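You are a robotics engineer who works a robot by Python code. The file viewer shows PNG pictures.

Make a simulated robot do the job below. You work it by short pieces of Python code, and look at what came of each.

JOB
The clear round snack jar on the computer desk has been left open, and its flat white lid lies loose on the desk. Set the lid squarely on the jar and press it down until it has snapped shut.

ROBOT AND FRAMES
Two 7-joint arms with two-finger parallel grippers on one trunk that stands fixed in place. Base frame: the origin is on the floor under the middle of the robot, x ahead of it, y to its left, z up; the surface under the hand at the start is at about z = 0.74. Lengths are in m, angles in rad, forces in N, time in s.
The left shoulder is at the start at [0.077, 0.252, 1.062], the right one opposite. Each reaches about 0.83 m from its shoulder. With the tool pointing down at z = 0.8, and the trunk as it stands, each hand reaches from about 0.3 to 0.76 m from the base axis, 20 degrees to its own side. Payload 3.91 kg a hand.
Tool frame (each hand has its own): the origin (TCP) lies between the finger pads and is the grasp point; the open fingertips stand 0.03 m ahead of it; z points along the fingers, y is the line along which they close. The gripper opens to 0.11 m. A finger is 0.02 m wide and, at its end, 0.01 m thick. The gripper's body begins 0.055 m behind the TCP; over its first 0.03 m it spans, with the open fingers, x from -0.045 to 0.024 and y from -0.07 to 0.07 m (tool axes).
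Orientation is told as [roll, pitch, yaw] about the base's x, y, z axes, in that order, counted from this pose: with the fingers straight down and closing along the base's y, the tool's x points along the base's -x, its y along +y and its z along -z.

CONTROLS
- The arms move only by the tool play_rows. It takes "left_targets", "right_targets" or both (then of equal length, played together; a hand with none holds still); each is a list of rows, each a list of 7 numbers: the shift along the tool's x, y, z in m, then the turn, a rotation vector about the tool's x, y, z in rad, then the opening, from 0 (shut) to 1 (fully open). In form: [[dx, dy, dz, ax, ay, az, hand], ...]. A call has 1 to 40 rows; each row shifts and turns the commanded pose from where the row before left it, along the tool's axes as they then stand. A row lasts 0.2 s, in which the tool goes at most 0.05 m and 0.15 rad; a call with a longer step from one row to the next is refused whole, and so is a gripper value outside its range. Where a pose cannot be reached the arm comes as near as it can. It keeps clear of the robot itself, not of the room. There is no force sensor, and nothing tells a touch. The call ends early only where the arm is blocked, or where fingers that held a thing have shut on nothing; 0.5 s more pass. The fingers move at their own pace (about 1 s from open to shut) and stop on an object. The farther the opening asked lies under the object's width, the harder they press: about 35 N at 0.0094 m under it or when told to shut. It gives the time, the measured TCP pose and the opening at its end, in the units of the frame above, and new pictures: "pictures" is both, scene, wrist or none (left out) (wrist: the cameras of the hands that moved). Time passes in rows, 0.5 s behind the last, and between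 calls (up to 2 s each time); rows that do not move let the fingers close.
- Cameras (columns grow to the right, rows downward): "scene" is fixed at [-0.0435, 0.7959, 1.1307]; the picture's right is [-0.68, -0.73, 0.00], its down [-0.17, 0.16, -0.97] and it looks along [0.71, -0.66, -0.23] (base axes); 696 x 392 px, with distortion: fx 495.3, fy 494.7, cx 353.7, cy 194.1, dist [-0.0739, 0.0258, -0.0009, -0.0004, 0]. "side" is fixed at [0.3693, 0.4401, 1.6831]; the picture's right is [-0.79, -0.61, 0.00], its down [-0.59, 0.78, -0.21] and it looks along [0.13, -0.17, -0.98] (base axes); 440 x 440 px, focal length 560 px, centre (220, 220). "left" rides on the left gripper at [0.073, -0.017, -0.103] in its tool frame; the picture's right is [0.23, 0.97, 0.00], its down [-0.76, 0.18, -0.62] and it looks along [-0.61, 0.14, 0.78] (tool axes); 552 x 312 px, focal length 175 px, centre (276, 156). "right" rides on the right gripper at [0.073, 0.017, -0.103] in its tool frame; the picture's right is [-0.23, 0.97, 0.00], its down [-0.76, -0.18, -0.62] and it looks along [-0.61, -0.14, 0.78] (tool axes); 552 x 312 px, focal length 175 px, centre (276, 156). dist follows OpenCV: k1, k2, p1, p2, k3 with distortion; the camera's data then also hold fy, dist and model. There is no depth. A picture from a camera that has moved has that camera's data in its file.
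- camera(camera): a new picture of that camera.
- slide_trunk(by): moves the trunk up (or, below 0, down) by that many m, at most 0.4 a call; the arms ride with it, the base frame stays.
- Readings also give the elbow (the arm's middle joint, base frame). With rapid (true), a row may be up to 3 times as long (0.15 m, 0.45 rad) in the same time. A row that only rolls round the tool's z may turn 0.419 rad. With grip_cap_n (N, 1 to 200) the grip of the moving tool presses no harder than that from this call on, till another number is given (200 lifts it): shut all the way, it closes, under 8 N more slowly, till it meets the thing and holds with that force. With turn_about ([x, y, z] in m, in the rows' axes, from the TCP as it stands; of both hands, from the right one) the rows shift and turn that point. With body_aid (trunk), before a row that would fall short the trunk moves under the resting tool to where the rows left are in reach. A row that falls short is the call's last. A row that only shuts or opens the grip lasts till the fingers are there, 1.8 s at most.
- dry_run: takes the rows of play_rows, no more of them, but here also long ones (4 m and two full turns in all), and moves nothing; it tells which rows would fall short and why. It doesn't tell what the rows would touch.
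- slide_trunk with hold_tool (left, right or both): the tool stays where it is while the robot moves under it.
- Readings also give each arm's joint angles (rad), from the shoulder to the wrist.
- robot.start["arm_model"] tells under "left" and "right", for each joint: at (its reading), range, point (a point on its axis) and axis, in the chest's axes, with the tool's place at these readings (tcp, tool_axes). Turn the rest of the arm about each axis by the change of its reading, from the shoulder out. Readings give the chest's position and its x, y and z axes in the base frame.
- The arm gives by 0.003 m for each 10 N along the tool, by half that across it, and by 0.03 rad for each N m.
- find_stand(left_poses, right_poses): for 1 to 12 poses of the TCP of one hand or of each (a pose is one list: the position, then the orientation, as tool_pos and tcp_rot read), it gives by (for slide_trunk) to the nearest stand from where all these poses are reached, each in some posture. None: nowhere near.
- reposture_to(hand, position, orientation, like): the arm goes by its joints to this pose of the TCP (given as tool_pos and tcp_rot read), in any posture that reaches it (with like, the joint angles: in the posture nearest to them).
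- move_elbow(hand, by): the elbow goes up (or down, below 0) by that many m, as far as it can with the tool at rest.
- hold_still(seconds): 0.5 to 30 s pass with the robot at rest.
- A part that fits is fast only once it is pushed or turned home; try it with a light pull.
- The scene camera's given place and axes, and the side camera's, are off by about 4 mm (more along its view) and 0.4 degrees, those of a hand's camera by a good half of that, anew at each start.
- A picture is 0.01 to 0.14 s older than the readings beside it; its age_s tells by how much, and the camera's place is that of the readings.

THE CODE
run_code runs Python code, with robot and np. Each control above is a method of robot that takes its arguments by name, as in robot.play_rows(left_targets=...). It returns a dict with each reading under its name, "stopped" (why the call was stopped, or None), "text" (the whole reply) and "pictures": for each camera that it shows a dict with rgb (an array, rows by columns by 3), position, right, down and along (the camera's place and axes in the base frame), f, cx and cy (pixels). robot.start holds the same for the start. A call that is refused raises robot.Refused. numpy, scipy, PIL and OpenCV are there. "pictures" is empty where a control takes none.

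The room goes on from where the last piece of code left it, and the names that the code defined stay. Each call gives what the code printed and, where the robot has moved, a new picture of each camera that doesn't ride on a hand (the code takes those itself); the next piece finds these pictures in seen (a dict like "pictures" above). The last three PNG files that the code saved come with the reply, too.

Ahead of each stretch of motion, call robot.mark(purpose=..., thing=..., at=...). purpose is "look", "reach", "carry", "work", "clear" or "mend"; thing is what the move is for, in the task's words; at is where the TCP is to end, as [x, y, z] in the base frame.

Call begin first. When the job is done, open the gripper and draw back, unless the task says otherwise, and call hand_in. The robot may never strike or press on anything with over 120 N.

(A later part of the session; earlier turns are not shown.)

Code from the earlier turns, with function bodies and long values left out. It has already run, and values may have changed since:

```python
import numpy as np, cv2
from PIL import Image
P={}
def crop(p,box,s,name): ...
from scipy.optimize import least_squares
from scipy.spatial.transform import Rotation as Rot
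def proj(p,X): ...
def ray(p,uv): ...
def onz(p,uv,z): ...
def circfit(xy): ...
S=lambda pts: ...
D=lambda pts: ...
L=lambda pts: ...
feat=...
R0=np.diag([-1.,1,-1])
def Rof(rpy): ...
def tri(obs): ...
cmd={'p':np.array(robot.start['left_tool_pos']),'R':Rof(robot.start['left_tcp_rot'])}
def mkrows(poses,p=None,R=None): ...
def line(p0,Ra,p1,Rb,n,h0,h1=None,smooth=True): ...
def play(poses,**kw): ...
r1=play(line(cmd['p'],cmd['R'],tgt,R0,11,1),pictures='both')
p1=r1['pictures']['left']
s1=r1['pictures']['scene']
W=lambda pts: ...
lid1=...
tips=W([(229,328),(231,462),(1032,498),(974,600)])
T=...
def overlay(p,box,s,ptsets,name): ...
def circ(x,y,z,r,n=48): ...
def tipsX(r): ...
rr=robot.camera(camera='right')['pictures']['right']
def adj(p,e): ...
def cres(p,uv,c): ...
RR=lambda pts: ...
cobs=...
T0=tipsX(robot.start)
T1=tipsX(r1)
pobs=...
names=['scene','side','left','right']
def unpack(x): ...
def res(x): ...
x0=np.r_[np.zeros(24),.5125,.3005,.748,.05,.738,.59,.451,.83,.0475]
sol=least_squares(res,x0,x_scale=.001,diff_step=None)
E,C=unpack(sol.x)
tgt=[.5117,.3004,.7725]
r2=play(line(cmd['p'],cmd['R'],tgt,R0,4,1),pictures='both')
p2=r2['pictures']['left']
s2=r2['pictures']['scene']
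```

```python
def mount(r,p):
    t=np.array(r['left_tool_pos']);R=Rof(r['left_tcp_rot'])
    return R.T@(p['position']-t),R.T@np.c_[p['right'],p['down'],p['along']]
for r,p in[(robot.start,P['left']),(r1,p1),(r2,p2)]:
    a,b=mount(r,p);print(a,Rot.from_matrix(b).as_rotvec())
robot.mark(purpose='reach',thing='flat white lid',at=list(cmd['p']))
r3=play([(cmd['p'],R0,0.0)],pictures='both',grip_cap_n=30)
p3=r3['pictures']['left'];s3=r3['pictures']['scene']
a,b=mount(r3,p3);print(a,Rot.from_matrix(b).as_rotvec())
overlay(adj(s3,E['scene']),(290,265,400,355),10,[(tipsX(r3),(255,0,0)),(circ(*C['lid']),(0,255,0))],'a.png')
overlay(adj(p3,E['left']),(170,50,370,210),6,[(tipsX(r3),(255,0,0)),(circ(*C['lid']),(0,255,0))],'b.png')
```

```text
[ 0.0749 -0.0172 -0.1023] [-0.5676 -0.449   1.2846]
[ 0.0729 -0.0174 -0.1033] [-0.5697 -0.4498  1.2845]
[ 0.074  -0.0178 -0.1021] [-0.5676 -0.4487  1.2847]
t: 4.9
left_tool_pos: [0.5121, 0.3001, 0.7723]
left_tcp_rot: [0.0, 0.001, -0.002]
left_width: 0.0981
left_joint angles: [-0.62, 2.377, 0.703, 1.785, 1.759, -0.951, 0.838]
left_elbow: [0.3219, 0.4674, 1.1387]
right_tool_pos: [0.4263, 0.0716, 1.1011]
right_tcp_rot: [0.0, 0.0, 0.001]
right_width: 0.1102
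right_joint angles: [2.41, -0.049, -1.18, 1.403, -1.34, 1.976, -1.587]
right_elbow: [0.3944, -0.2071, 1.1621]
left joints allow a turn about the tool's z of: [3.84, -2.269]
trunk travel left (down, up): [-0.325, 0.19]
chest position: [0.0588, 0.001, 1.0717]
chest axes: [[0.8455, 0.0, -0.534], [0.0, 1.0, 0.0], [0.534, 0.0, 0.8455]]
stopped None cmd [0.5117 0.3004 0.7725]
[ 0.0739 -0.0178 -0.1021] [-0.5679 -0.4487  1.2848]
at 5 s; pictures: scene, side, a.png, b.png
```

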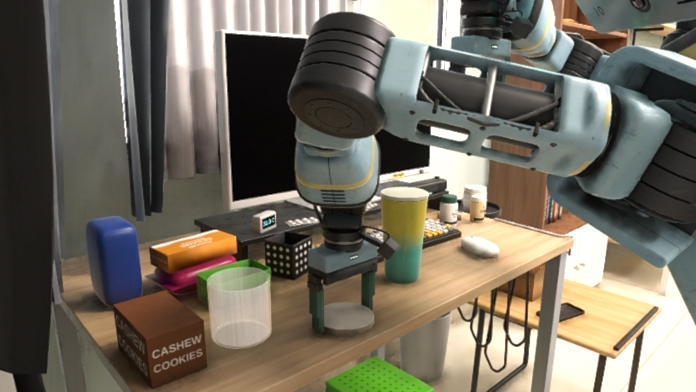

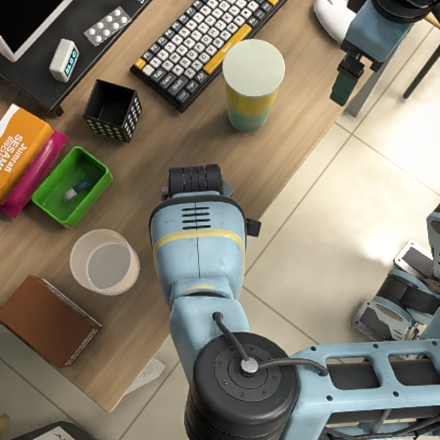

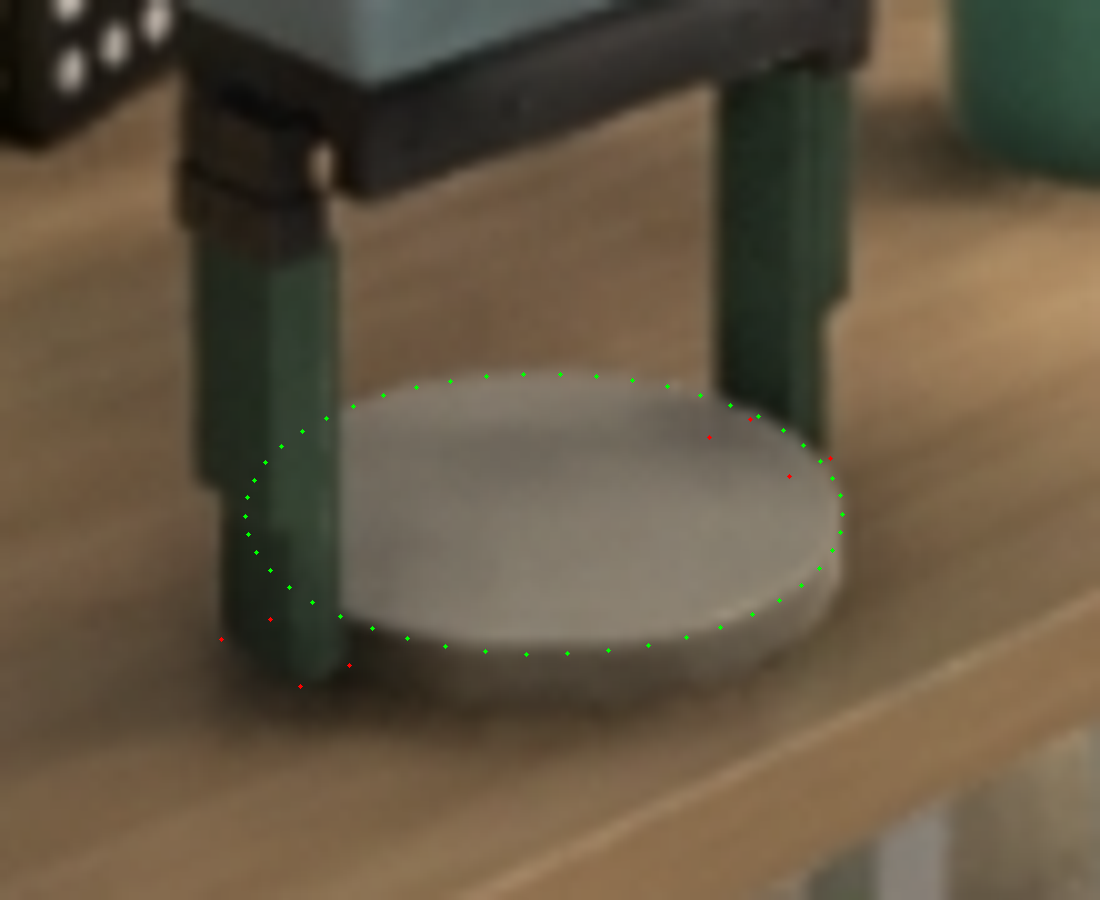

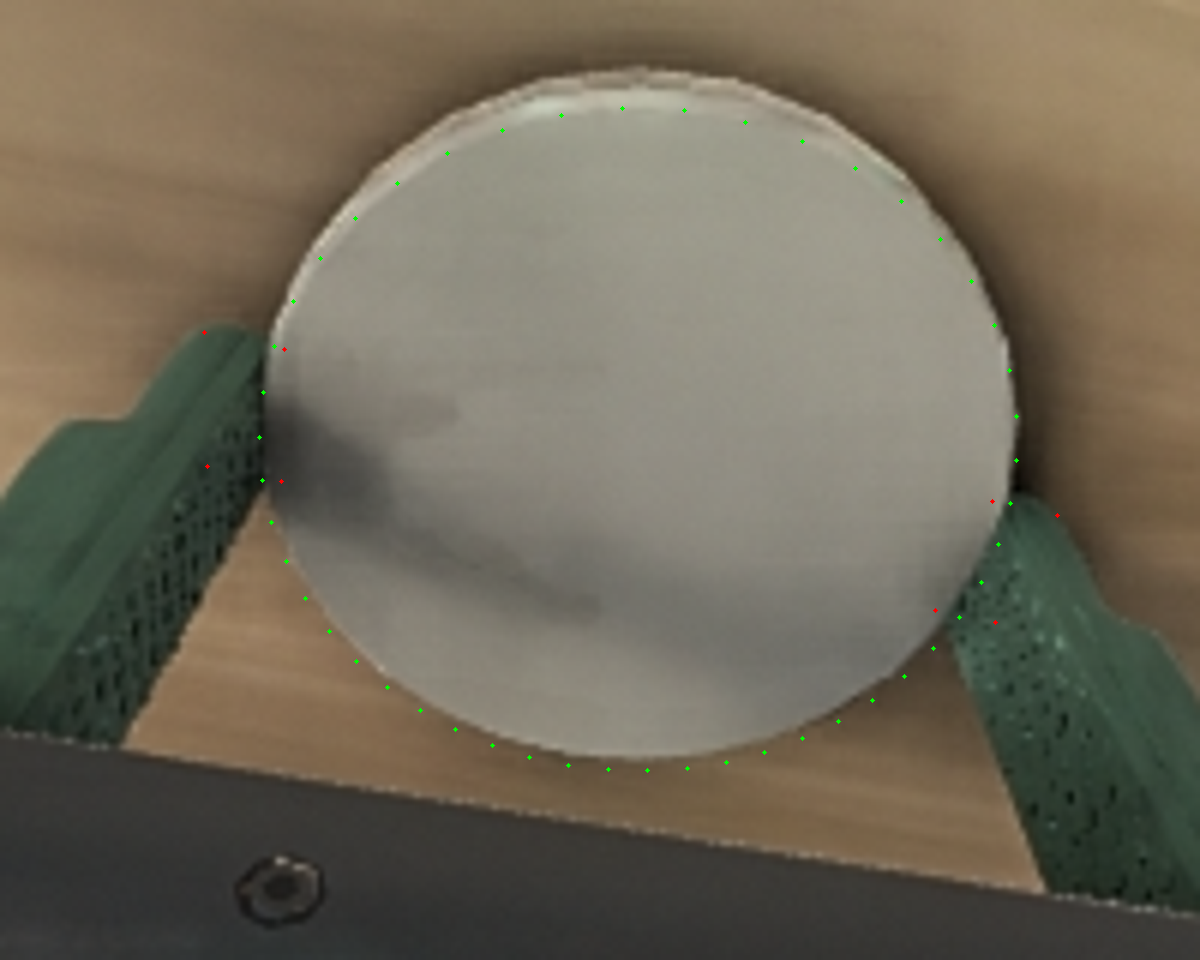

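```python
def bez(Ps,n):
    Ps=np.array(Ps,float);t=np.linspace(0,1,400)[:,None]
    B=(1-t)**3*Ps[0]+3*(1-t)**2*t*Ps[1]+3*(1-t)*t*t*Ps[2]+t**3*Ps[3]
    l=np.r_[0,np.cumsum(np.linalg.norm(np.diff(B,axis=0),axis=1))];s=np.arange(1,n+1)/n;s=s*s*(3-2*s)*l[-1]
    return np.stack([np.interp(s,l,B[:,k]) for k in range(3)],1)
tgt=[.588,.4505,.880]
path=bez([cmd['p'],[.5117,.3004,.90],[.54,.36,.915],tgt],13)
for q in path:
    d=np.hypot(q[0]-.5867,q[1]-.4498)
    assert d>.13 or q[2]-.031>.834+.012,(q,d)
robot.mark(purpose='carry',thing='flat white lid',at=tgt)
r4=play([(q,R0,0) for q in path],pictures='both')
p4=r4['pictures']['left'];s4=r4['pictures']['scene'];q4=robot.camera(camera='right')['pictures']['right']
crop(s4,(185,230,295,355),8,'a.png')
crop(p4,(170,30,370,200),6,'b.png')
crop(q4,(400,55,520,145),10,'c.png')
```

```text
t: 8.1
left_tool_pos: [0.5874, 0.4496, 0.8791]
left_tcp_rot: [0.0, 0.001, -0.002]
left_width: 0.0981
left_joint angles: [-0.525, 2.278, 0.761, 1.29, 2.002, -1.265, 0.234]
left_elbow: [0.2915, 0.4891, 1.149]
right_tool_pos: [0.4264, 0.0716, 1.1012]
right_tcp_rot: [0.0, 0.0, 0.001]
right_width: 0.1102
right_joint angles: [2.412, -0.049, -1.18, 1.403, -1.34, 1.976, -1.587]
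right_elbow: [0.3944, -0.2071, 1.1621]
left joints allow a turn about the tool's z of: [3.316, -2.967]
trunk travel left (down, up): [-0.325, 0.19]
chest position: [0.0588, 0.001, 1.0717]
chest axes: [[0.8455, 0.0, -0.534], [0.0, 1.0, 0.0], [0.534, 0.0, 0.8455]]
stopped None cmd [0.588  0.4505 0.88  ]
at 8 s; pictures: scene, side, a.png, b.png, c.png
```

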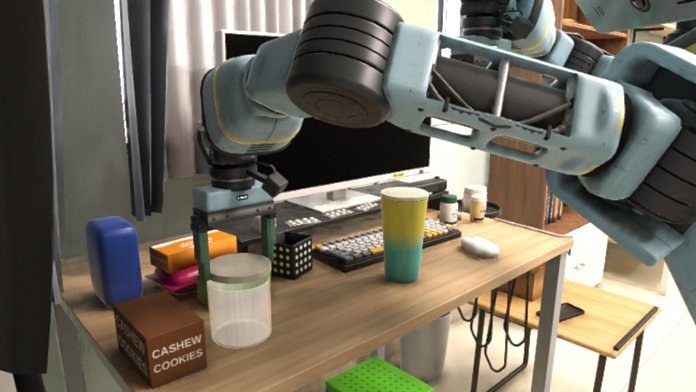

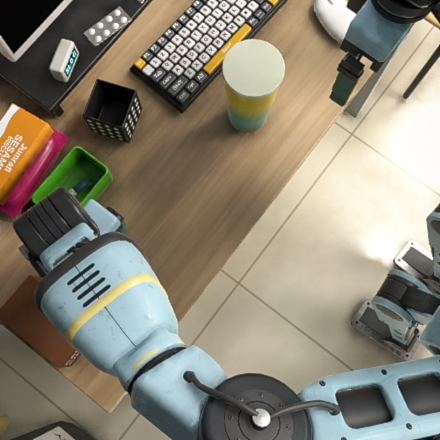

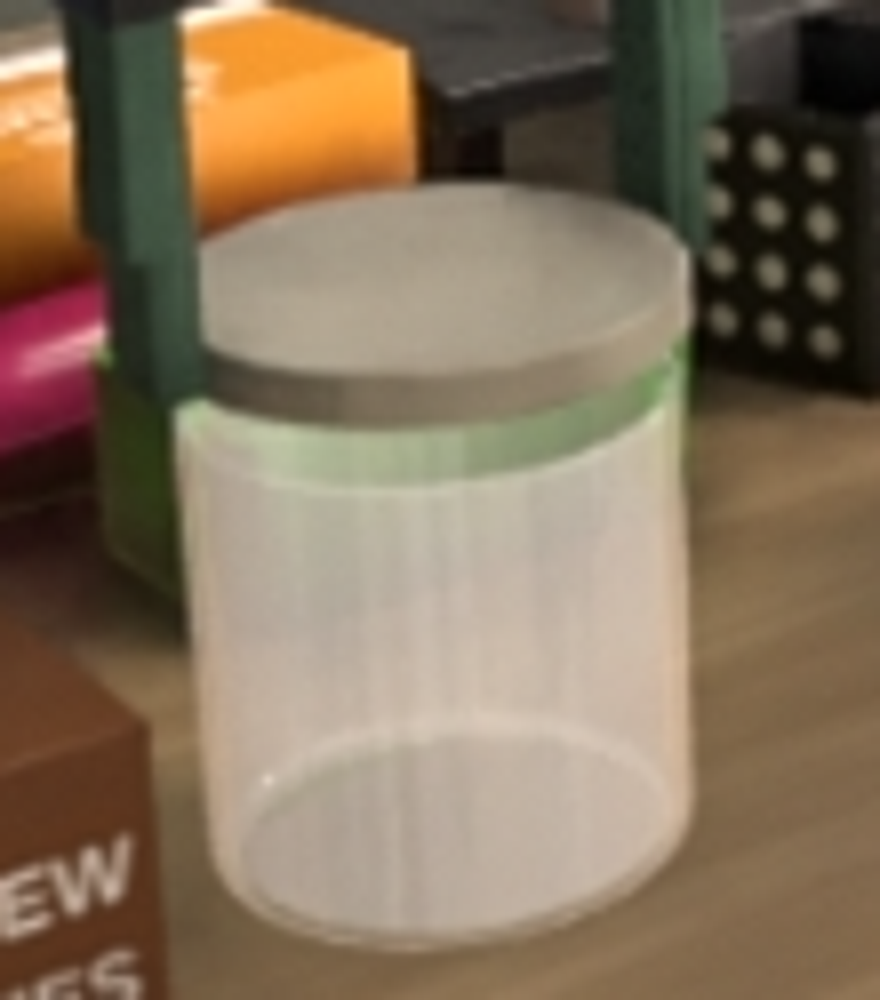

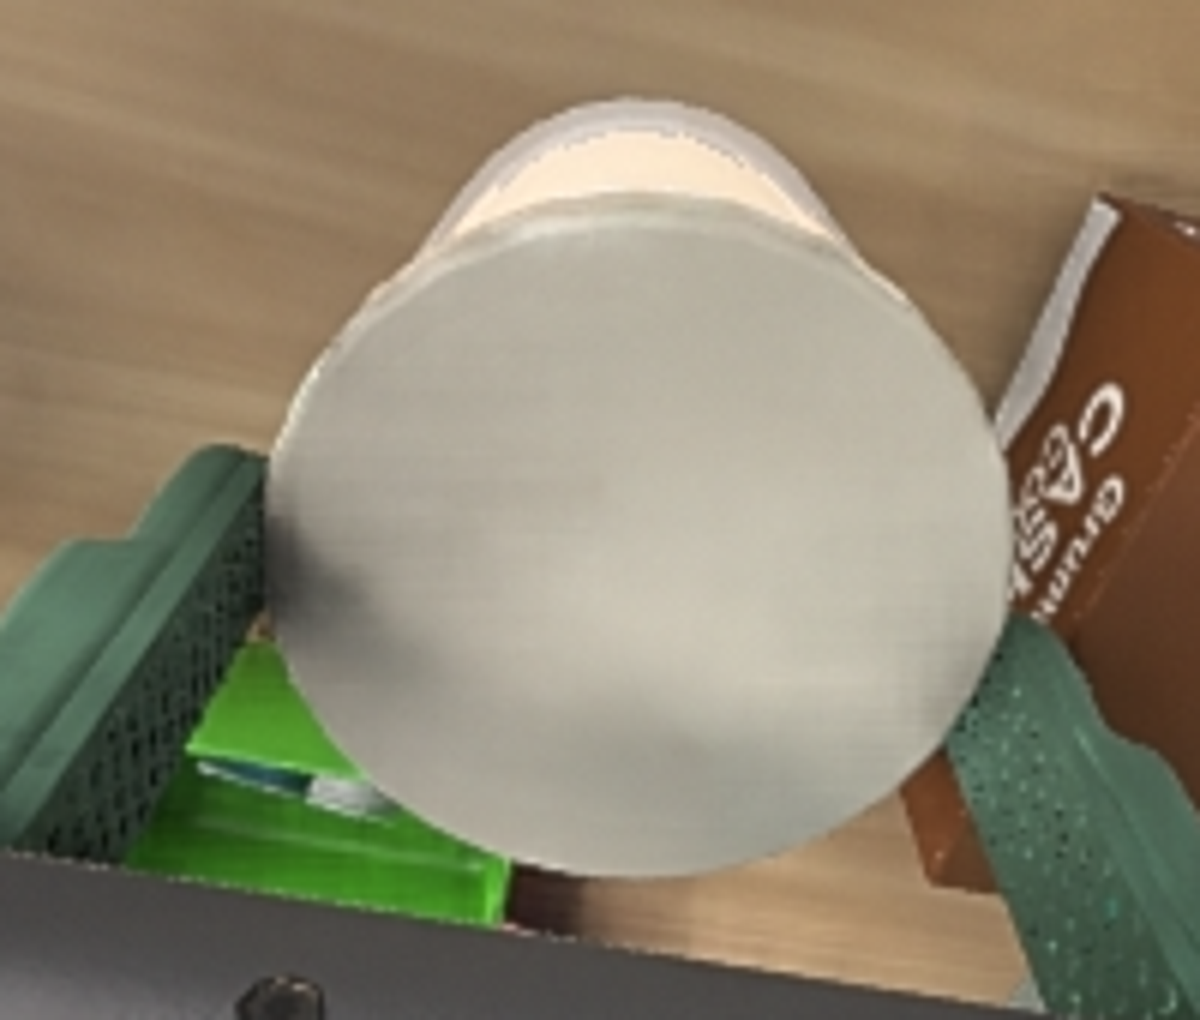

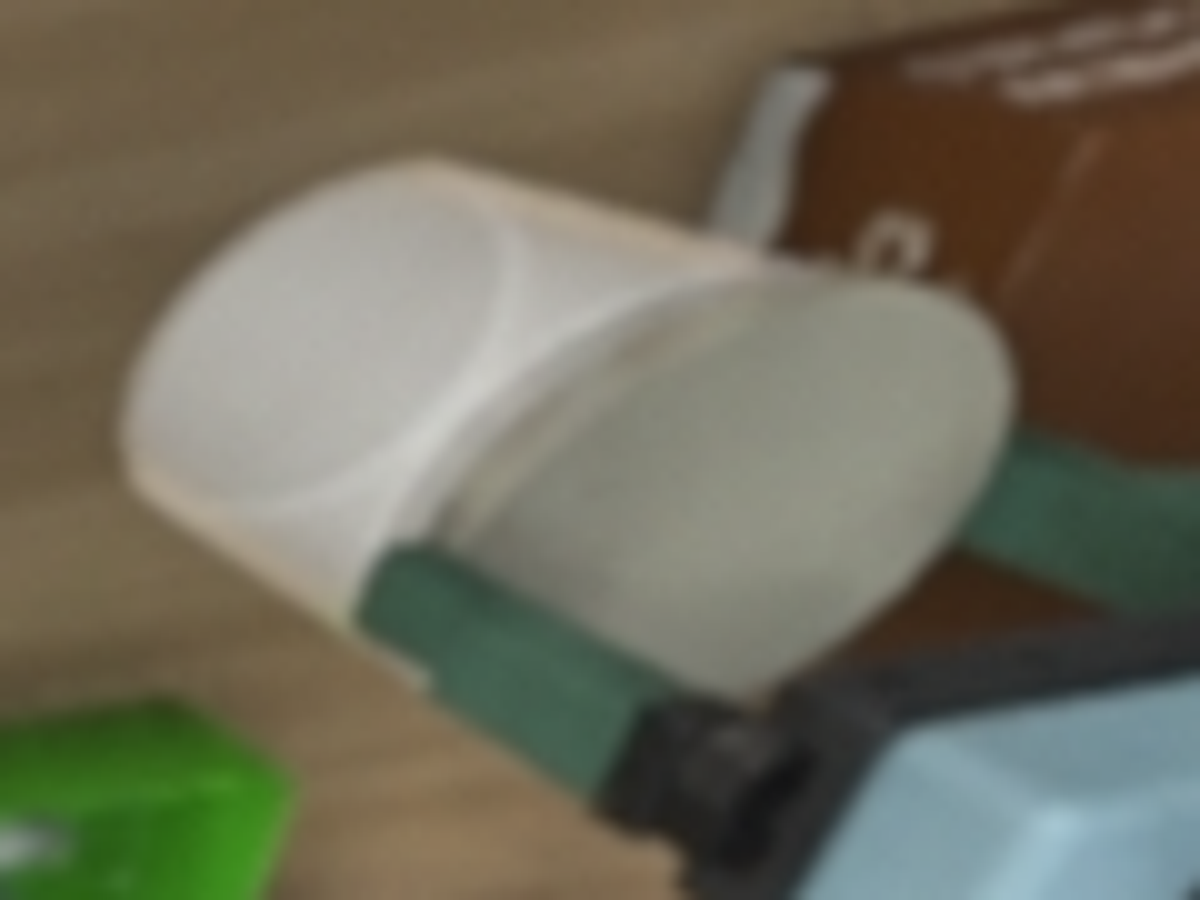

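```python
A=lambda pts:np.array(pts)/8+[185,230]
B=lambda pts:np.array(pts)/6+[170,30]
G=lambda pts:np.array(pts)/10+[400,55]
ms=[mount(r,p) for r,p in[(robot.start,P['left']),(r1,p1),(r2,p2),(r4,p4)]]
mp=np.mean([m[0] for m in ms],0);mR=Rot.from_matrix([m[1] for m in ms]).mean().as_matrix();print(mp,ms[-1][0])
def handcam(r,p):
    q=dict(p);t=np.array(r['left_tool_pos']);R=Rof(r['left_tcp_rot'])
    q['position']=t+R@mp;q['right'],q['down'],q['along']=(R@mR).T;return q
h0=handcam(robot.start,P['left']);h1=handcam(r1,p1);h3=handcam(r3,p3);h4=handcam(r4,p4)
sw=lambda p:h0 if p is P['left'] else h1 if p is p1 else p
inhand=B([(264,560),(285,665),(350,765),(450,837),(630,879),(790,845),(900,787),(985,665),(1013,540),(993,440),(640,227),(500,249),(790,252)])
cobs2=[(c,sw(p),k,v) for c,p,k,v in cobs]+[
('left',h3,'lid',inhand),('left',h4,'L',inhand),
('left',h4,'Lb',B([(640,191),(550,200),(740,203),(470,232),(820,237)])),
('left',h4,'bot',B([(490,160),(555,114),(635,96),(715,114),(780,163)])),
('scene',s4,'L',A([(210,238),(290,205),(380,188),(470,183),(570,191),(650,217),(688,258),(650,315),(560,355),(450,375),(340,377),(240,360)])),
('scene',s4,'Lb',A([(240,411),(340,428),(450,426),(560,405),(650,365)])),
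('scene',s4,'rim',A([(178,415),(230,467),(320,490),(400,494),(500,482),(600,450),(665,405)])),
('right',q4,'L',G([(880,282),(960,298),(1005,345),(1015,400),(985,490),(920,575),(840,645),(780,682),(740,320),(640,385),(540,470)])),
('right',q4,'Lb',G([(700,287),(620,325),(540,390),(470,465)])),
('right',q4,'bot',G([(122,430),(150,355),(220,270),(310,192),(390,160)])),
]
pobs2=[(c,sw(p),X,v) for c,p,X,v in pobs]
def unpack2(x):
    E,C=unpack(x);th=x[26]-x[28]
    C['L']=(x[33],x[34],x[35],x[27]);C['Lb']=(x[33],x[34],x[35]-th,x[27]);return E,C
dT=np.array(r4['left_tool_pos'])-r3['left_tool_pos']
def res2(x):
    E,C=unpack2(x);o=[]
    for c,p,k,v in cobs2:o+=list(cres(adj(p,E[c]),v,C[k])/.5)
    for c,p,X,v in pobs2:o+=list((proj(adj(p,E[c]),X)-v).ravel()/1.)
    for n in names:
        k=1 if n in('scene','side') else .6
        o+=list(E[n]/(k*np.array([.003,.003,.006,.005,.005,.005])))
    o+=list((x[33:36]-x[24:27]-dT)/.0008)
    return np.array(o)
sol2=least_squares(res2,np.r_[sol.x,sol.x[24:27]+dT],x_scale=.001)
E2,C2=unpack2(sol2.x);print(E2);print({k:np.array(v) for k,v in C2.items()},np.sqrt(np.mean(sol2.fun**2)))
print('jar - lid',np.array(C2['rim'])-C2['Lb'],'lid in hand',np.array(C2['L'][:3])-r4['left_tool_pos'])
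sets=[(circ(*C2['L']),(0,255,0)),(circ(*C2['Lb']),(0,0,255)),(circ(*C2['rim']),(255,0,0)),(circ(*C2['bot']),(255,0,255))]
overlay(adj(s4,E2['scene']),(185,230,295,355),8,sets,'a.png')
overlay(adj(h4,E2['left']),(170,30,370,200),6,sets,'b.png')
overlay(adj(q4,E2['right']),(400,55,520,145),10,sets,'c.png')
```

```text
[ 0.0738 -0.0175 -0.103 ] [ 0.0737 -0.0175 -0.1041]
{'scene': array([-0.0002, -0.005 , -0.0075, -0.0014,  0.0011, -0.0107]), 'side': array([-0.0006,  0.0003,  0.0035,  0.0008,  0.0037, -0.0018]), 'left': array([ 0.0005, -0.002 ,  0.0029, -0.0055, -0.0052,  0.0027]), 'right': array([ 0.0004, -0.0003, -0.0033,  0.0032, -0.0006, -0.0021])}
{'lid': array([0.5108, 0.2998, 0.7508, 0.0494]), 'lidb': array([0.5108, 0.2998, 0.7404, 0.0494]), 'rim': array([0.5876, 0.4493, 0.8337, 0.0472]), 'bot': array([0.5876, 0.4493, 0.7404, 0.0472]), 'L': array([0.5862, 0.4493, 0.8574, 0.0494]), 'Lb': array([0.5862, 0.4493, 0.847 , 0.0494])} 1.0058219650019273
jar - lid [ 0.0014  0.0001 -0.0132 -0.0022] lid in hand [-0.0012 -0.0003 -0.0217]
at 8 s; pictures: a.png, b.png, c.png
```

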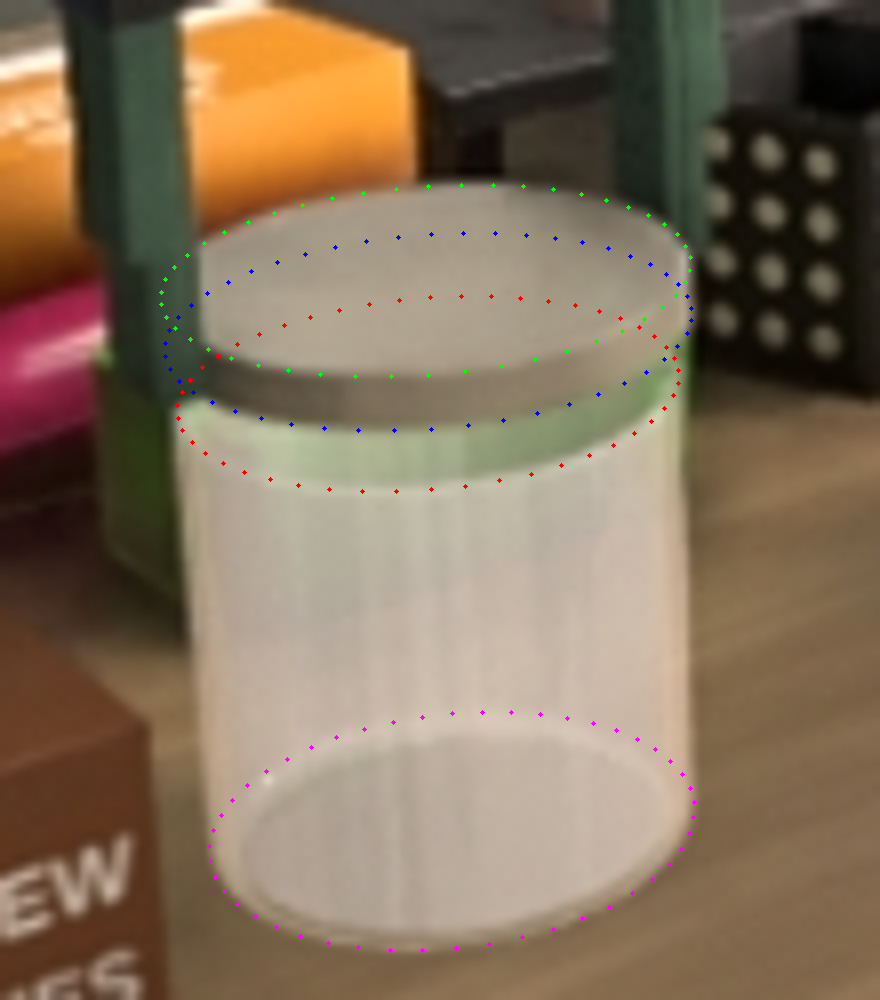

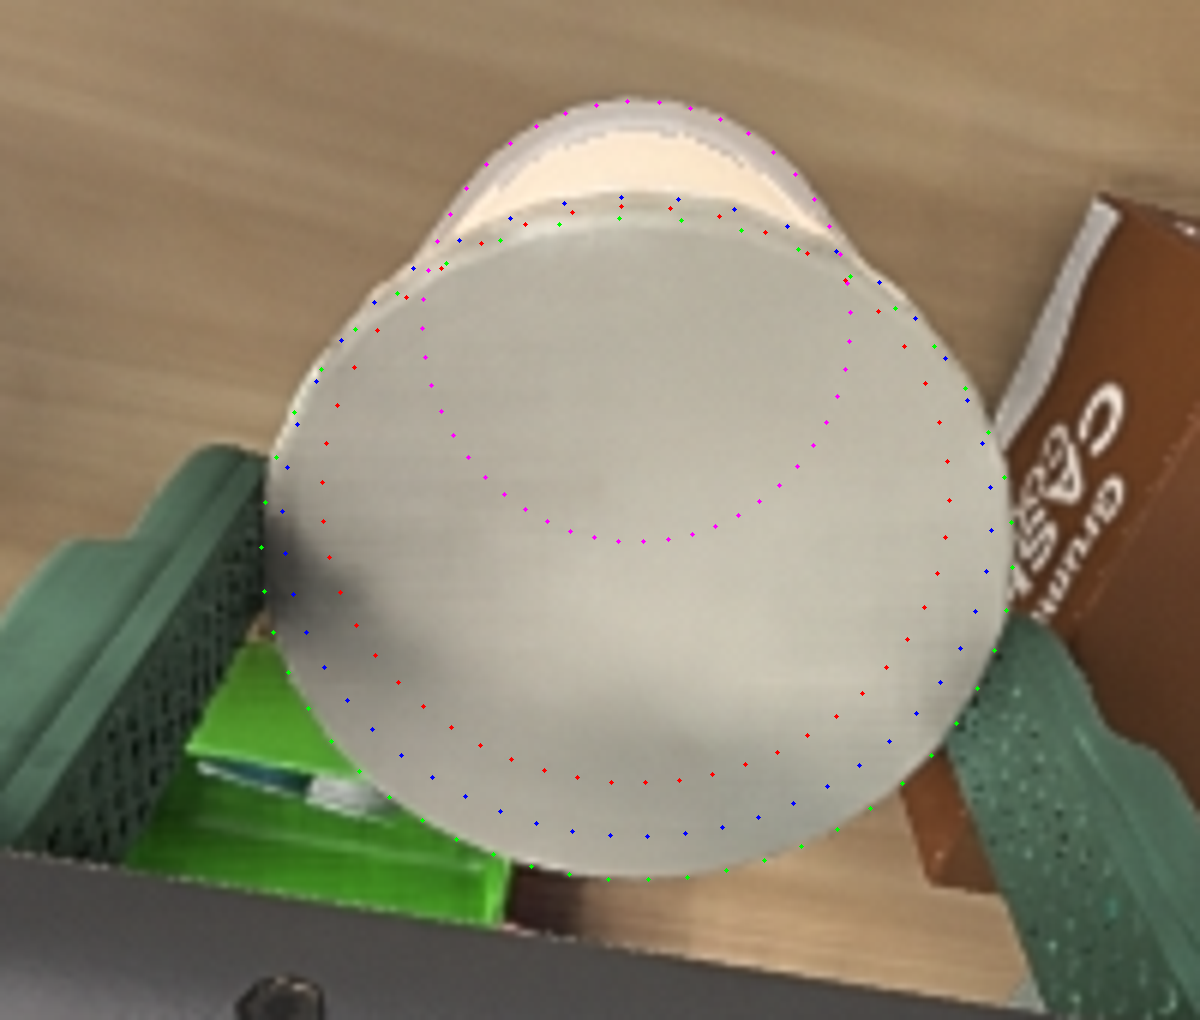

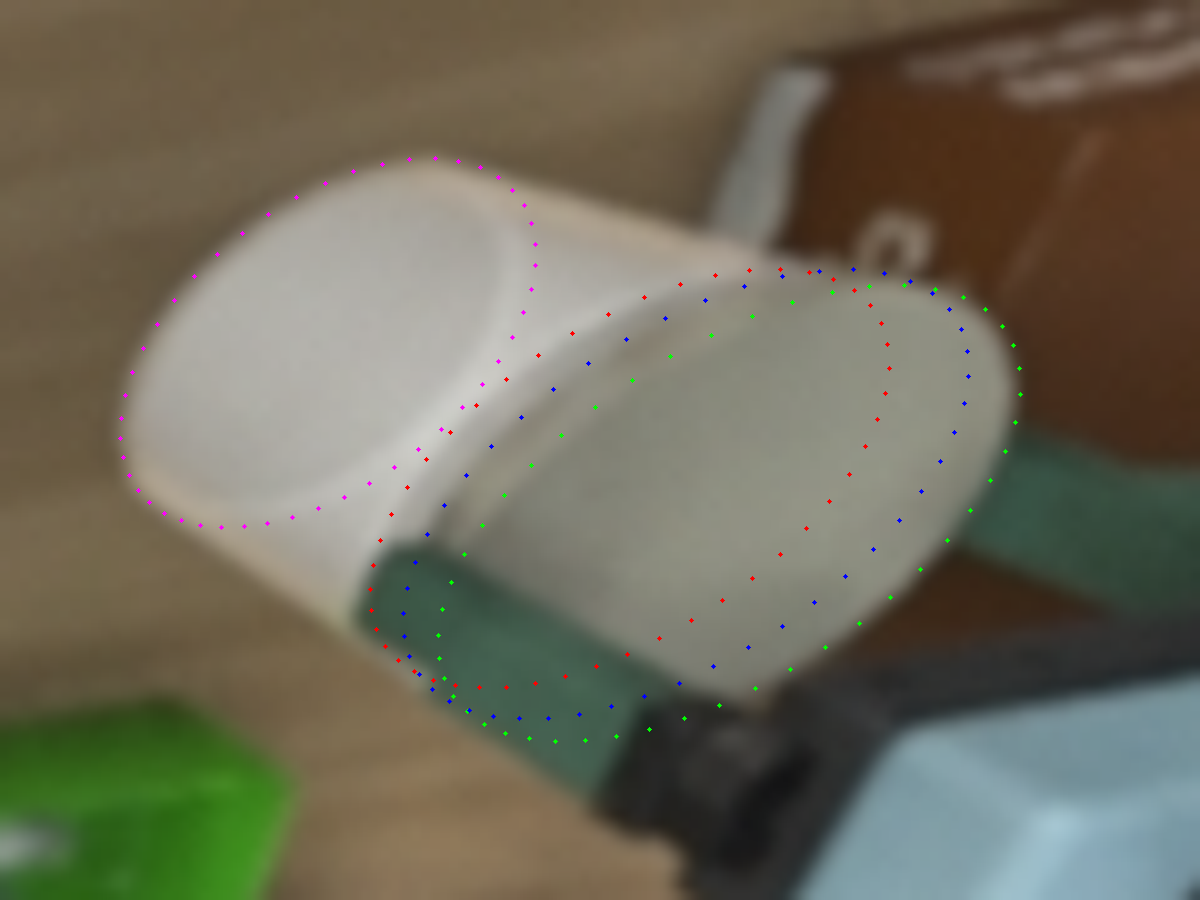

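```python
tgt=[.589,.4502,.859]
robot.mark(purpose='carry',thing='flat white lid',at=tgt)
poses=[([.5886,.4503,.877],R0,0),([.589,.4502,.872],R0,0),([.589,.4502,.868],R0,0),([.589,.4502,.8645],R0,0),([.589,.4502,.8615],R0,0),(tgt,R0,0)]
r5=play(poses,pictures='both')
def show(r):
    t=np.array(r['left_tool_pos'])+[-.0012,-.0003,-.0217]
    sets=[(circ(*t,.0494),(0,255,0)),(circ(*C2['rim']),(255,0,0)),(circ(*C2['bot']),(255,0,255))]
    overlay(adj(r['pictures']['scene'],E2['scene']),(185,230,295,355),8,sets,'a.png')
    overlay(adj(handcam(r,r['pictures']['left']),E2['left']),(170,30,370,200),6,sets,'b.png')
show(r5)
```

```text
t: 9.5
left_tool_pos: [0.5887, 0.4497, 0.8664]
left_tcp_rot: [0.003, -0.002, 0.0]
left_width: 0.0983
left_joint angles: [-0.553, 2.283, 0.759, 1.283, 2.0, -1.239, 0.232]
left_elbow: [0.297, 0.4869, 1.1468]
right_tool_pos: [0.424, 0.0698, 1.1016]
right_tcp_rot: [0.0, -0.002, 0.001]
right_width: 0.1102
right_joint angles: [2.41, -0.049, -1.182, 1.403, -1.34, 1.976, -1.587]
right_elbow: [0.3944, -0.2071, 1.1621]
left joints allow a turn about the tool's z of: [3.142, -2.967]
trunk travel left (down, up): [-0.325, 0.19]
chest position: [0.0594, 0.0006, 1.0739]
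chest axes: [[0.8463, 0.0003, -0.5328], [0.0, 1.0, 0.0005], [0.5328, -0.0004, 0.8463]]
stopped None cmd [0.589  0.4502 0.859 ]
at 10 s; pictures: scene, side, a.png, b.png
```

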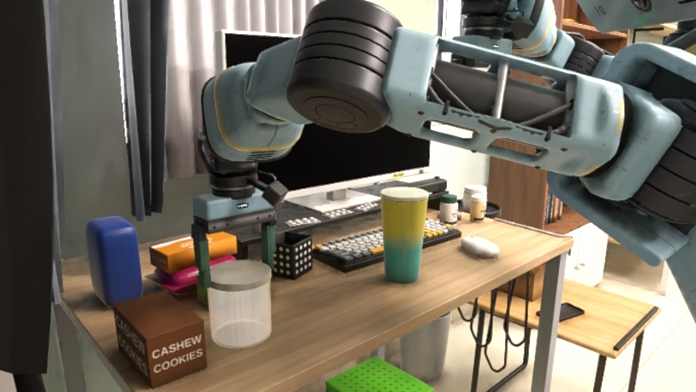

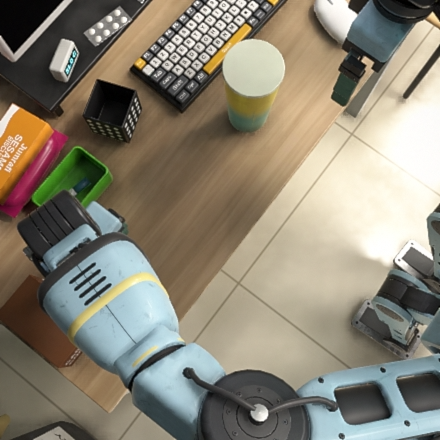

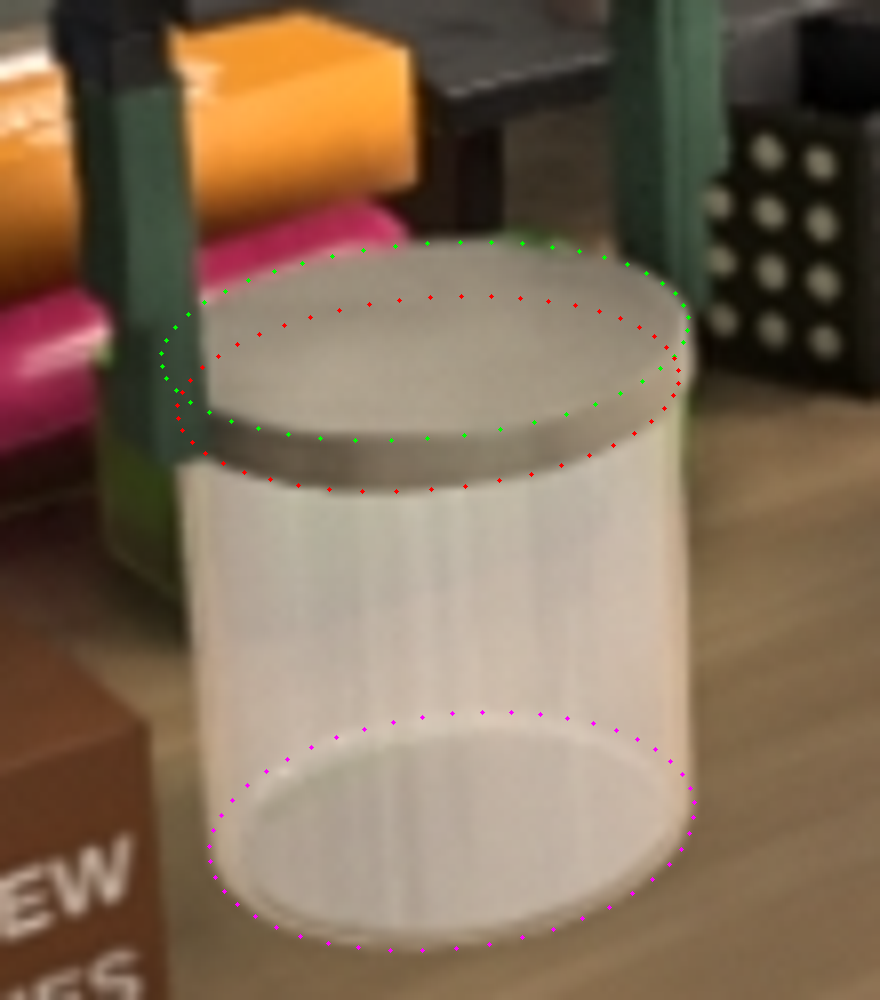

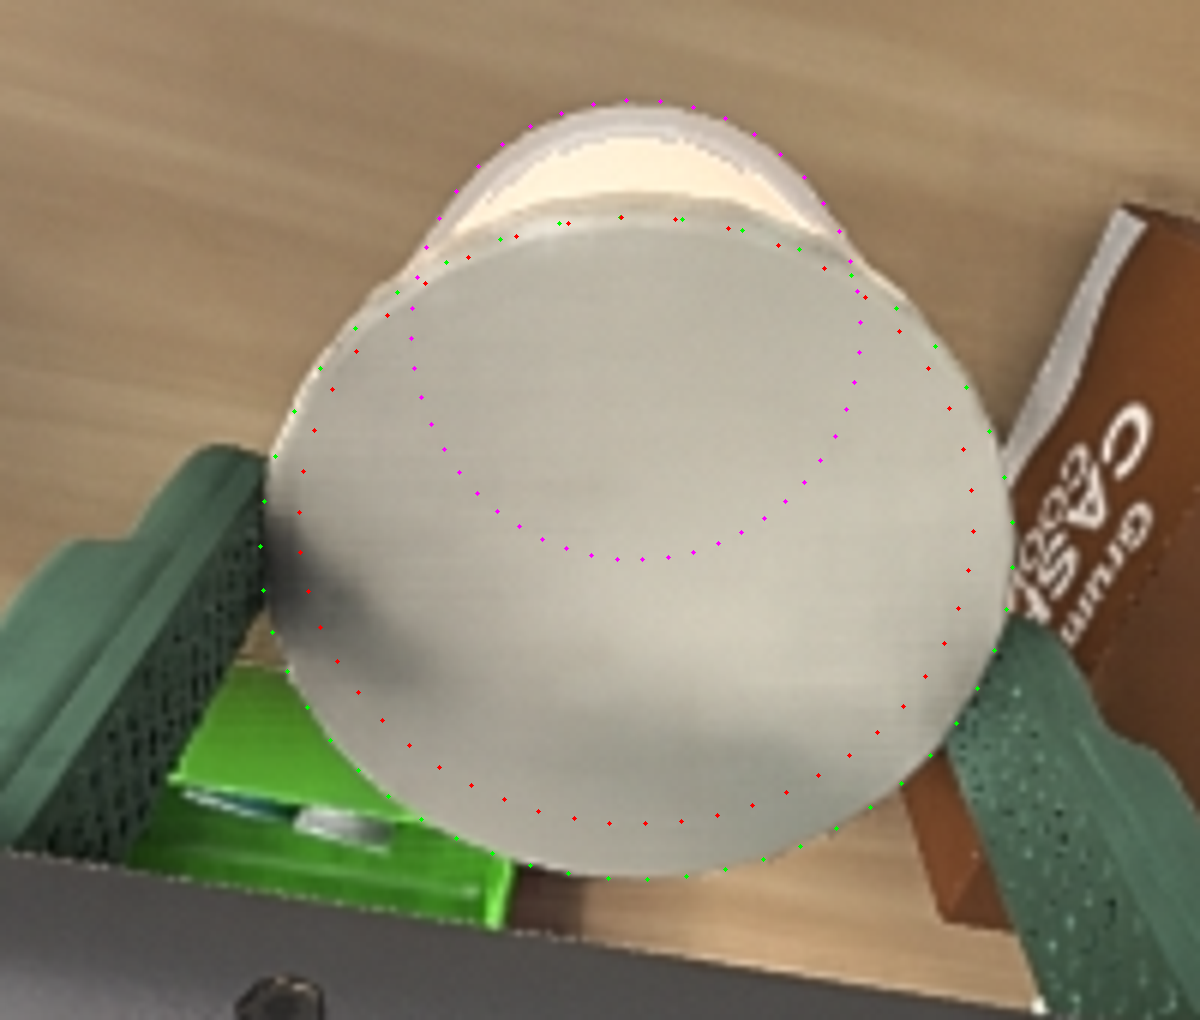

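```python
from scipy.ndimage import map_coordinates
def avg(cam,n=4):
    ps=[robot.camera(camera=cam)['pictures'][cam] for _ in range(n)]
    q=dict(ps[-1]);q['rgb']=np.mean([np.asarray(p['rgb'],float) for p in ps],0);return q
s5=avg('scene');q5=avg('right');p5=avg('left');h5=handcam(r5,p5)
crop(s5,(198,255,283,310),14,'a.png')
crop(q5,(420,65,510,135),13,'b.png')
crop(p5,(220,40,335,95),10,'c.png')
```

```text
at 10 s; pictures: a.png, b.png, c.png
```

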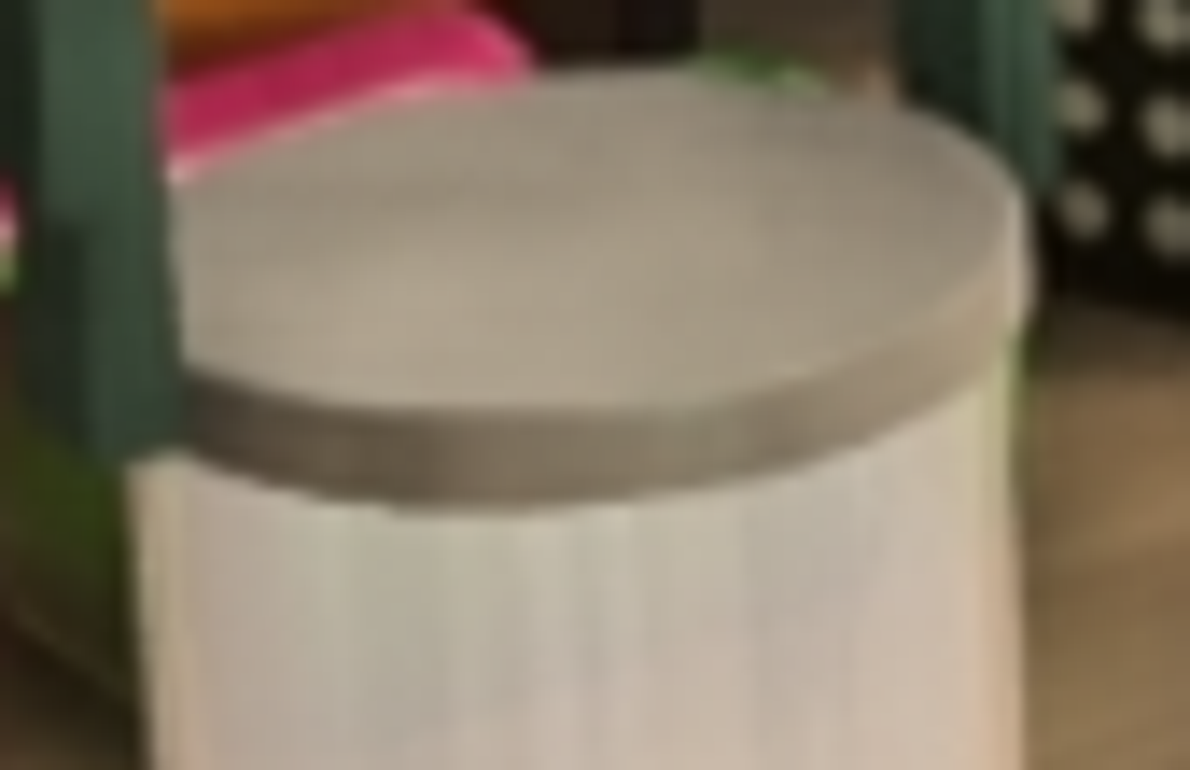

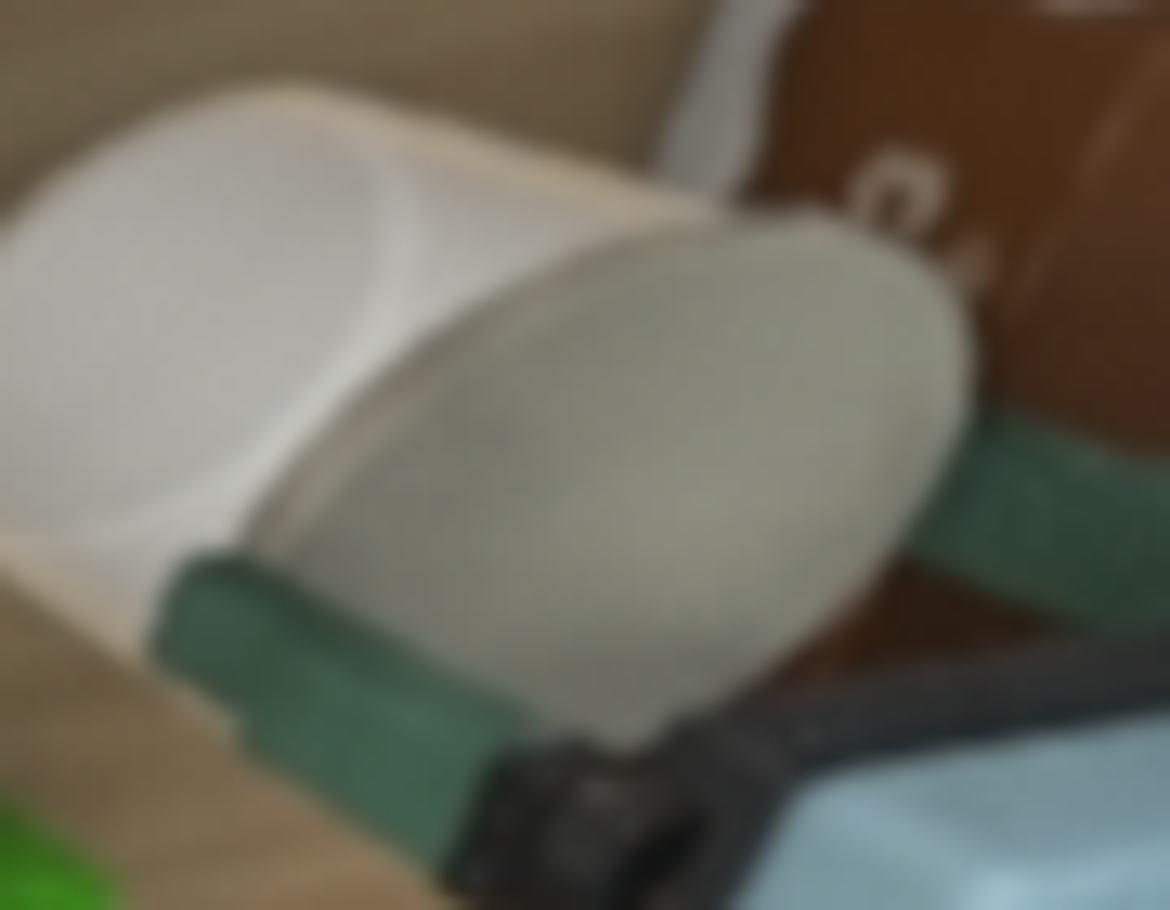

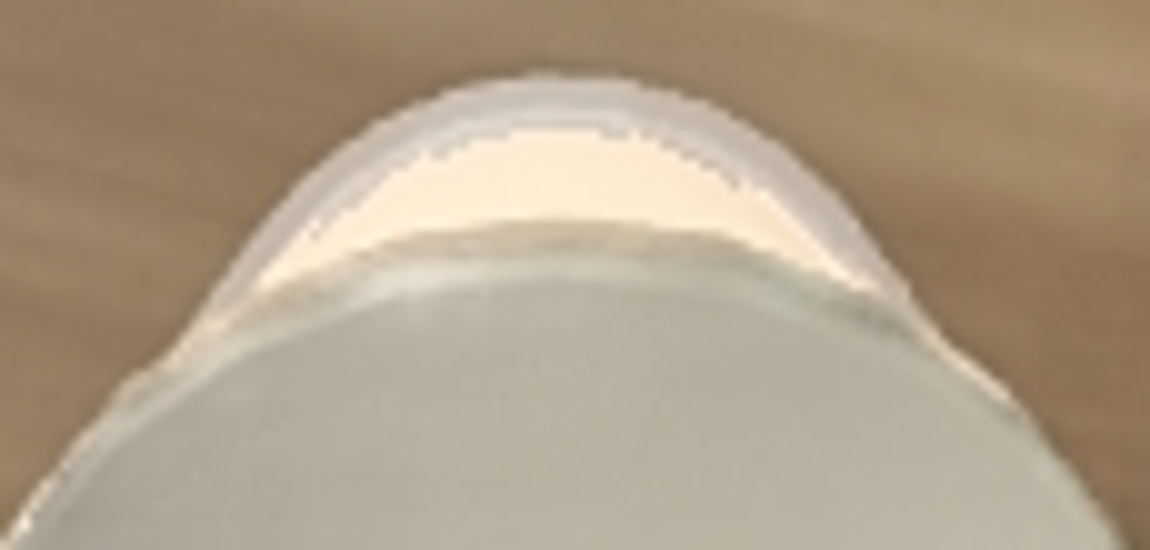

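```python
def snap(p,e,c,seed,rad=1.3,span=8):
    # edge points of circle c near the hand-picked seeds, snapped to the strongest gradient
    Cc=proj(adj(p,e),circ(*c,n=360));idx=set()
    for q in seed:
        i=np.argmin(((Cc-q)**2).sum(1));i=i//4*4
        idx|={(i+k)%360 for k in range(-span,span+1,4)}
    im=np.asarray(p['rgb'],float);out=[];ts=np.arange(-rad-.5,rad+.51,.05)
    for i in sorted(idx):
        t=Cc[(i+1)%360]-Cc[i-1];t/=np.linalg.norm(t);n=np.array([t[1],-t[0]])
        prof=0
        for a in(-1,-.5,0,.5,1):
            X=Cc[i]+a*t+ts[:,None]*n-.5
            x0,y0=int(Cc[i][0])-8,int(Cc[i][1])-8
            prof=prof+np.stack([map_coordinates(im[y0:y0+17,x0:x0+17,k],[X[:,1]-y0,X[:,0]-x0],order=3) for k in range(3)],1)/5
        g=np.linalg.norm(prof[20:]-prof[:-20],axis=1);j=np.argmax(g)
        if 0<j<len(g)-1 and g[j]>18: out.append(Cc[i]+ts[j+10]*n)
    return np.array(out).reshape(-1,2)
t5=np.array(r5['left_tool_pos'])+[-.0012,-.0003,-.0217]
C2['M']=(*t5,.0494);C2['Mb']=(t5[0],t5[1],t5[2]-.0104,.0494)
A5=lambda pts:np.array(pts)/14+[198,255];G5=lambda pts:np.array(pts)/13+[420,65];B5=lambda pts:np.array(pts)/10+[220,40]
new=[('left',h5,'M',inhand),('left',h5,'Mb',B5([(400,236),(560,217),(730,236)])),
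('left',h5,'bot',B5([(330,155),(430,97),(560,72),(690,94),(790,155)])),
('scene',s5,'M',A5([(600,66),(680,66),(940,125),(1000,172),(850,355),(700,398),(500,413),(300,390)])),
('scene',s5,'Mb',A5([(280,485),(470,513),(680,497),(880,437),(1034,285)])),
('right',q5,'M',G5([(900,250),(960,310),(972,380),(920,510),(850,595),(770,670)])),
('right',q5,'Mb',G5([(600,240),(480,298),(360,385),(280,475)])),
('right',q5,'bot',G5([(260,80),(150,118),(40,197),(-80,360)]))]
cobs3=[]
for c,p,k,v in cobs2+new:
    if k=='rim' and c!='side': w=v
    else: w=snap(p,E2[c],C2[k],v,span=4)
    if len(w): cobs3.append((c,p,k,w))
mov=[h0,h1,h3,h4,h5,q5]
def unpack3(x):
    E,C=unpack2(x);th=x[26]-x[28]
    C['M']=(x[36],x[37],x[38],x[27]);C['Mb']=(x[36],x[37],x[38]-th,x[27]);return E,C
def cam3(x,E,c,p):
    q=adj(p,E[c])
    for i,m in enumerate(mov):
        if p is m:q=adj(q,x[39+6*i:45+6*i])
    return q
dT5=np.array(r5['left_tool_pos'])-r4['left_tool_pos']
def res3(x):
    E,C=unpack3(x);o=[]
    for c,p,k,v in cobs3:o+=list(cres(cam3(x,E,c,p),v,C[k])/.4)
    for c,p,X,v in pobs2:o+=list((proj(cam3(x,E,c,p),X)-v).ravel()/1.)
    for n in names:
        k=1 if n in('scene','side') else .6
        o+=list(E[n]/(k*np.array([.003,.003,.006,.005,.005,.005])))
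    o+=list((x[33:36]-x[24:27]-dT)/.0007)+list((x[36:39]-x[33:36]-dT5)/.0007)
    o+=list(x[39:]/np.tile([.0005]*3+[.001]*3,6))
    return np.array(o)
sol3=least_squares(res3,np.r_[sol2.x,t5,np.zeros(36)],x_scale=.001,loss='soft_l1',max_nfev=12)
E3,C3=unpack3(sol3.x);print({k:np.array(v) for k,v in C3.items()},np.sqrt(np.mean(sol3.fun**2)))
print('jar - lid',np.array(C3['rim'])-C3['Mb'])
for c,p,k,v in cobs3:
    e=cres(cam3(sol3.x,E3,c,p),v,C3[k]);print(c,k,len(v),round(e.mean(),2),round(e.std(),2))
```

```text
{'lid': array([0.5104, 0.2994, 0.7502, 0.0495]), 'lidb': array([0.5104, 0.2994, 0.7397, 0.0495]), 'rim': array([0.5877, 0.4495, 0.833 , 0.0469]), 'bot': array([0.5877, 0.4495, 0.7397, 0.0469]), 'L': array([0.5872, 0.4489, 0.8565, 0.0495]), 'Lb': array([0.5872, 0.4489, 0.846 , 0.0495]), 'M': array([0.5875, 0.4489, 0.8444, 0.0495]), 'Mb': array([0.5875, 0.4489, 0.8339, 0.0495])} 0.8164869046774194
jar - lid [ 0.0002  0.0006 -0.001  -0.0026]
scene lid 36 -0.06 0.13
side lid 36 0.03 0.2
left lid 27 0.12 0.35
scene rim 10 0.26 0.35
side rim 31 0.11 0.51
left rim 8 0.06 0.4
scene bot 18 -0.08 0.31
side bot 18 0.13 0.13
left bot 14 -0.3 0.09
left lid 45 -0.12 0.59
right lid 21 0.06 0.33
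scene lidb 11 0.11 0.2
left lidb 9 0.1 0.19
left lid 37 -0.03 0.27
left L 30 -0.03 0.3
left Lb 14 -0.05 0.34
left bot 15 0.09 0.17
scene L 34 -0.05 0.24
scene Lb 14 0.03 0.15
scene rim 7 0.08 0.15
right L 24 0.08 0.3
right Lb 8 0.28 0.5
right bot 15 -0.25 0.11
left M 33 -0.03 0.31
left Mb 9 0.11 0.17
left bot 15 -0.04 0.17
scene M 23 -0.04 0.35
scene Mb 15 0.02 0.2
right M 9 -0.01 0.08
right Mb 12 -0.06 0.05
right bot 12 -0.03 0.1
at 10 s; pictures: none, as the robot has not moved
```

```python
tgt=[.589,.4507,.851]
robot.mark(purpose='work',thing='flat white lid',at=[.589,.4507,.858])
r6=play(line(cmd['p'],R0,tgt,R0,4,0,smooth=False),pictures='both',grip_cap_n=40)
show(r6)
```

```text
t: 10.5
left_tool_pos: [0.5886, 0.4495, 0.8663]
left_tcp_rot: [0.005, -0.01, 0.002]
left_width: 0.098
left_joint angles: [-0.555, 2.281, 0.759, 1.286, 1.995, -1.23, 0.234]
left_elbow: [0.2945, 0.4921, 1.1442]
right_tool_pos: [0.4235, 0.0704, 1.1018]
right_tcp_rot: [0.002, -0.003, 0.0]
right_width: 0.1102
right_joint angles: [2.41, -0.049, -1.182, 1.403, -1.34, 1.976, -1.587]
right_elbow: [0.3944, -0.2071, 1.1621]
left joints allow a turn about the tool's z of: [3.142, -2.967]
trunk travel left (down, up): [-0.325, 0.19]
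chest position: [0.0586, -0.0013, 1.0736]
chest axes: [[0.8468, 0.0006, -0.5319], [0.0, 1.0, 0.0012], [0.5319, -0.001, 0.8468]]
stopped None cmd [0.589  0.4507 0.851 ]
at 11 s; pictures: scene, side, a.png, b.png
```

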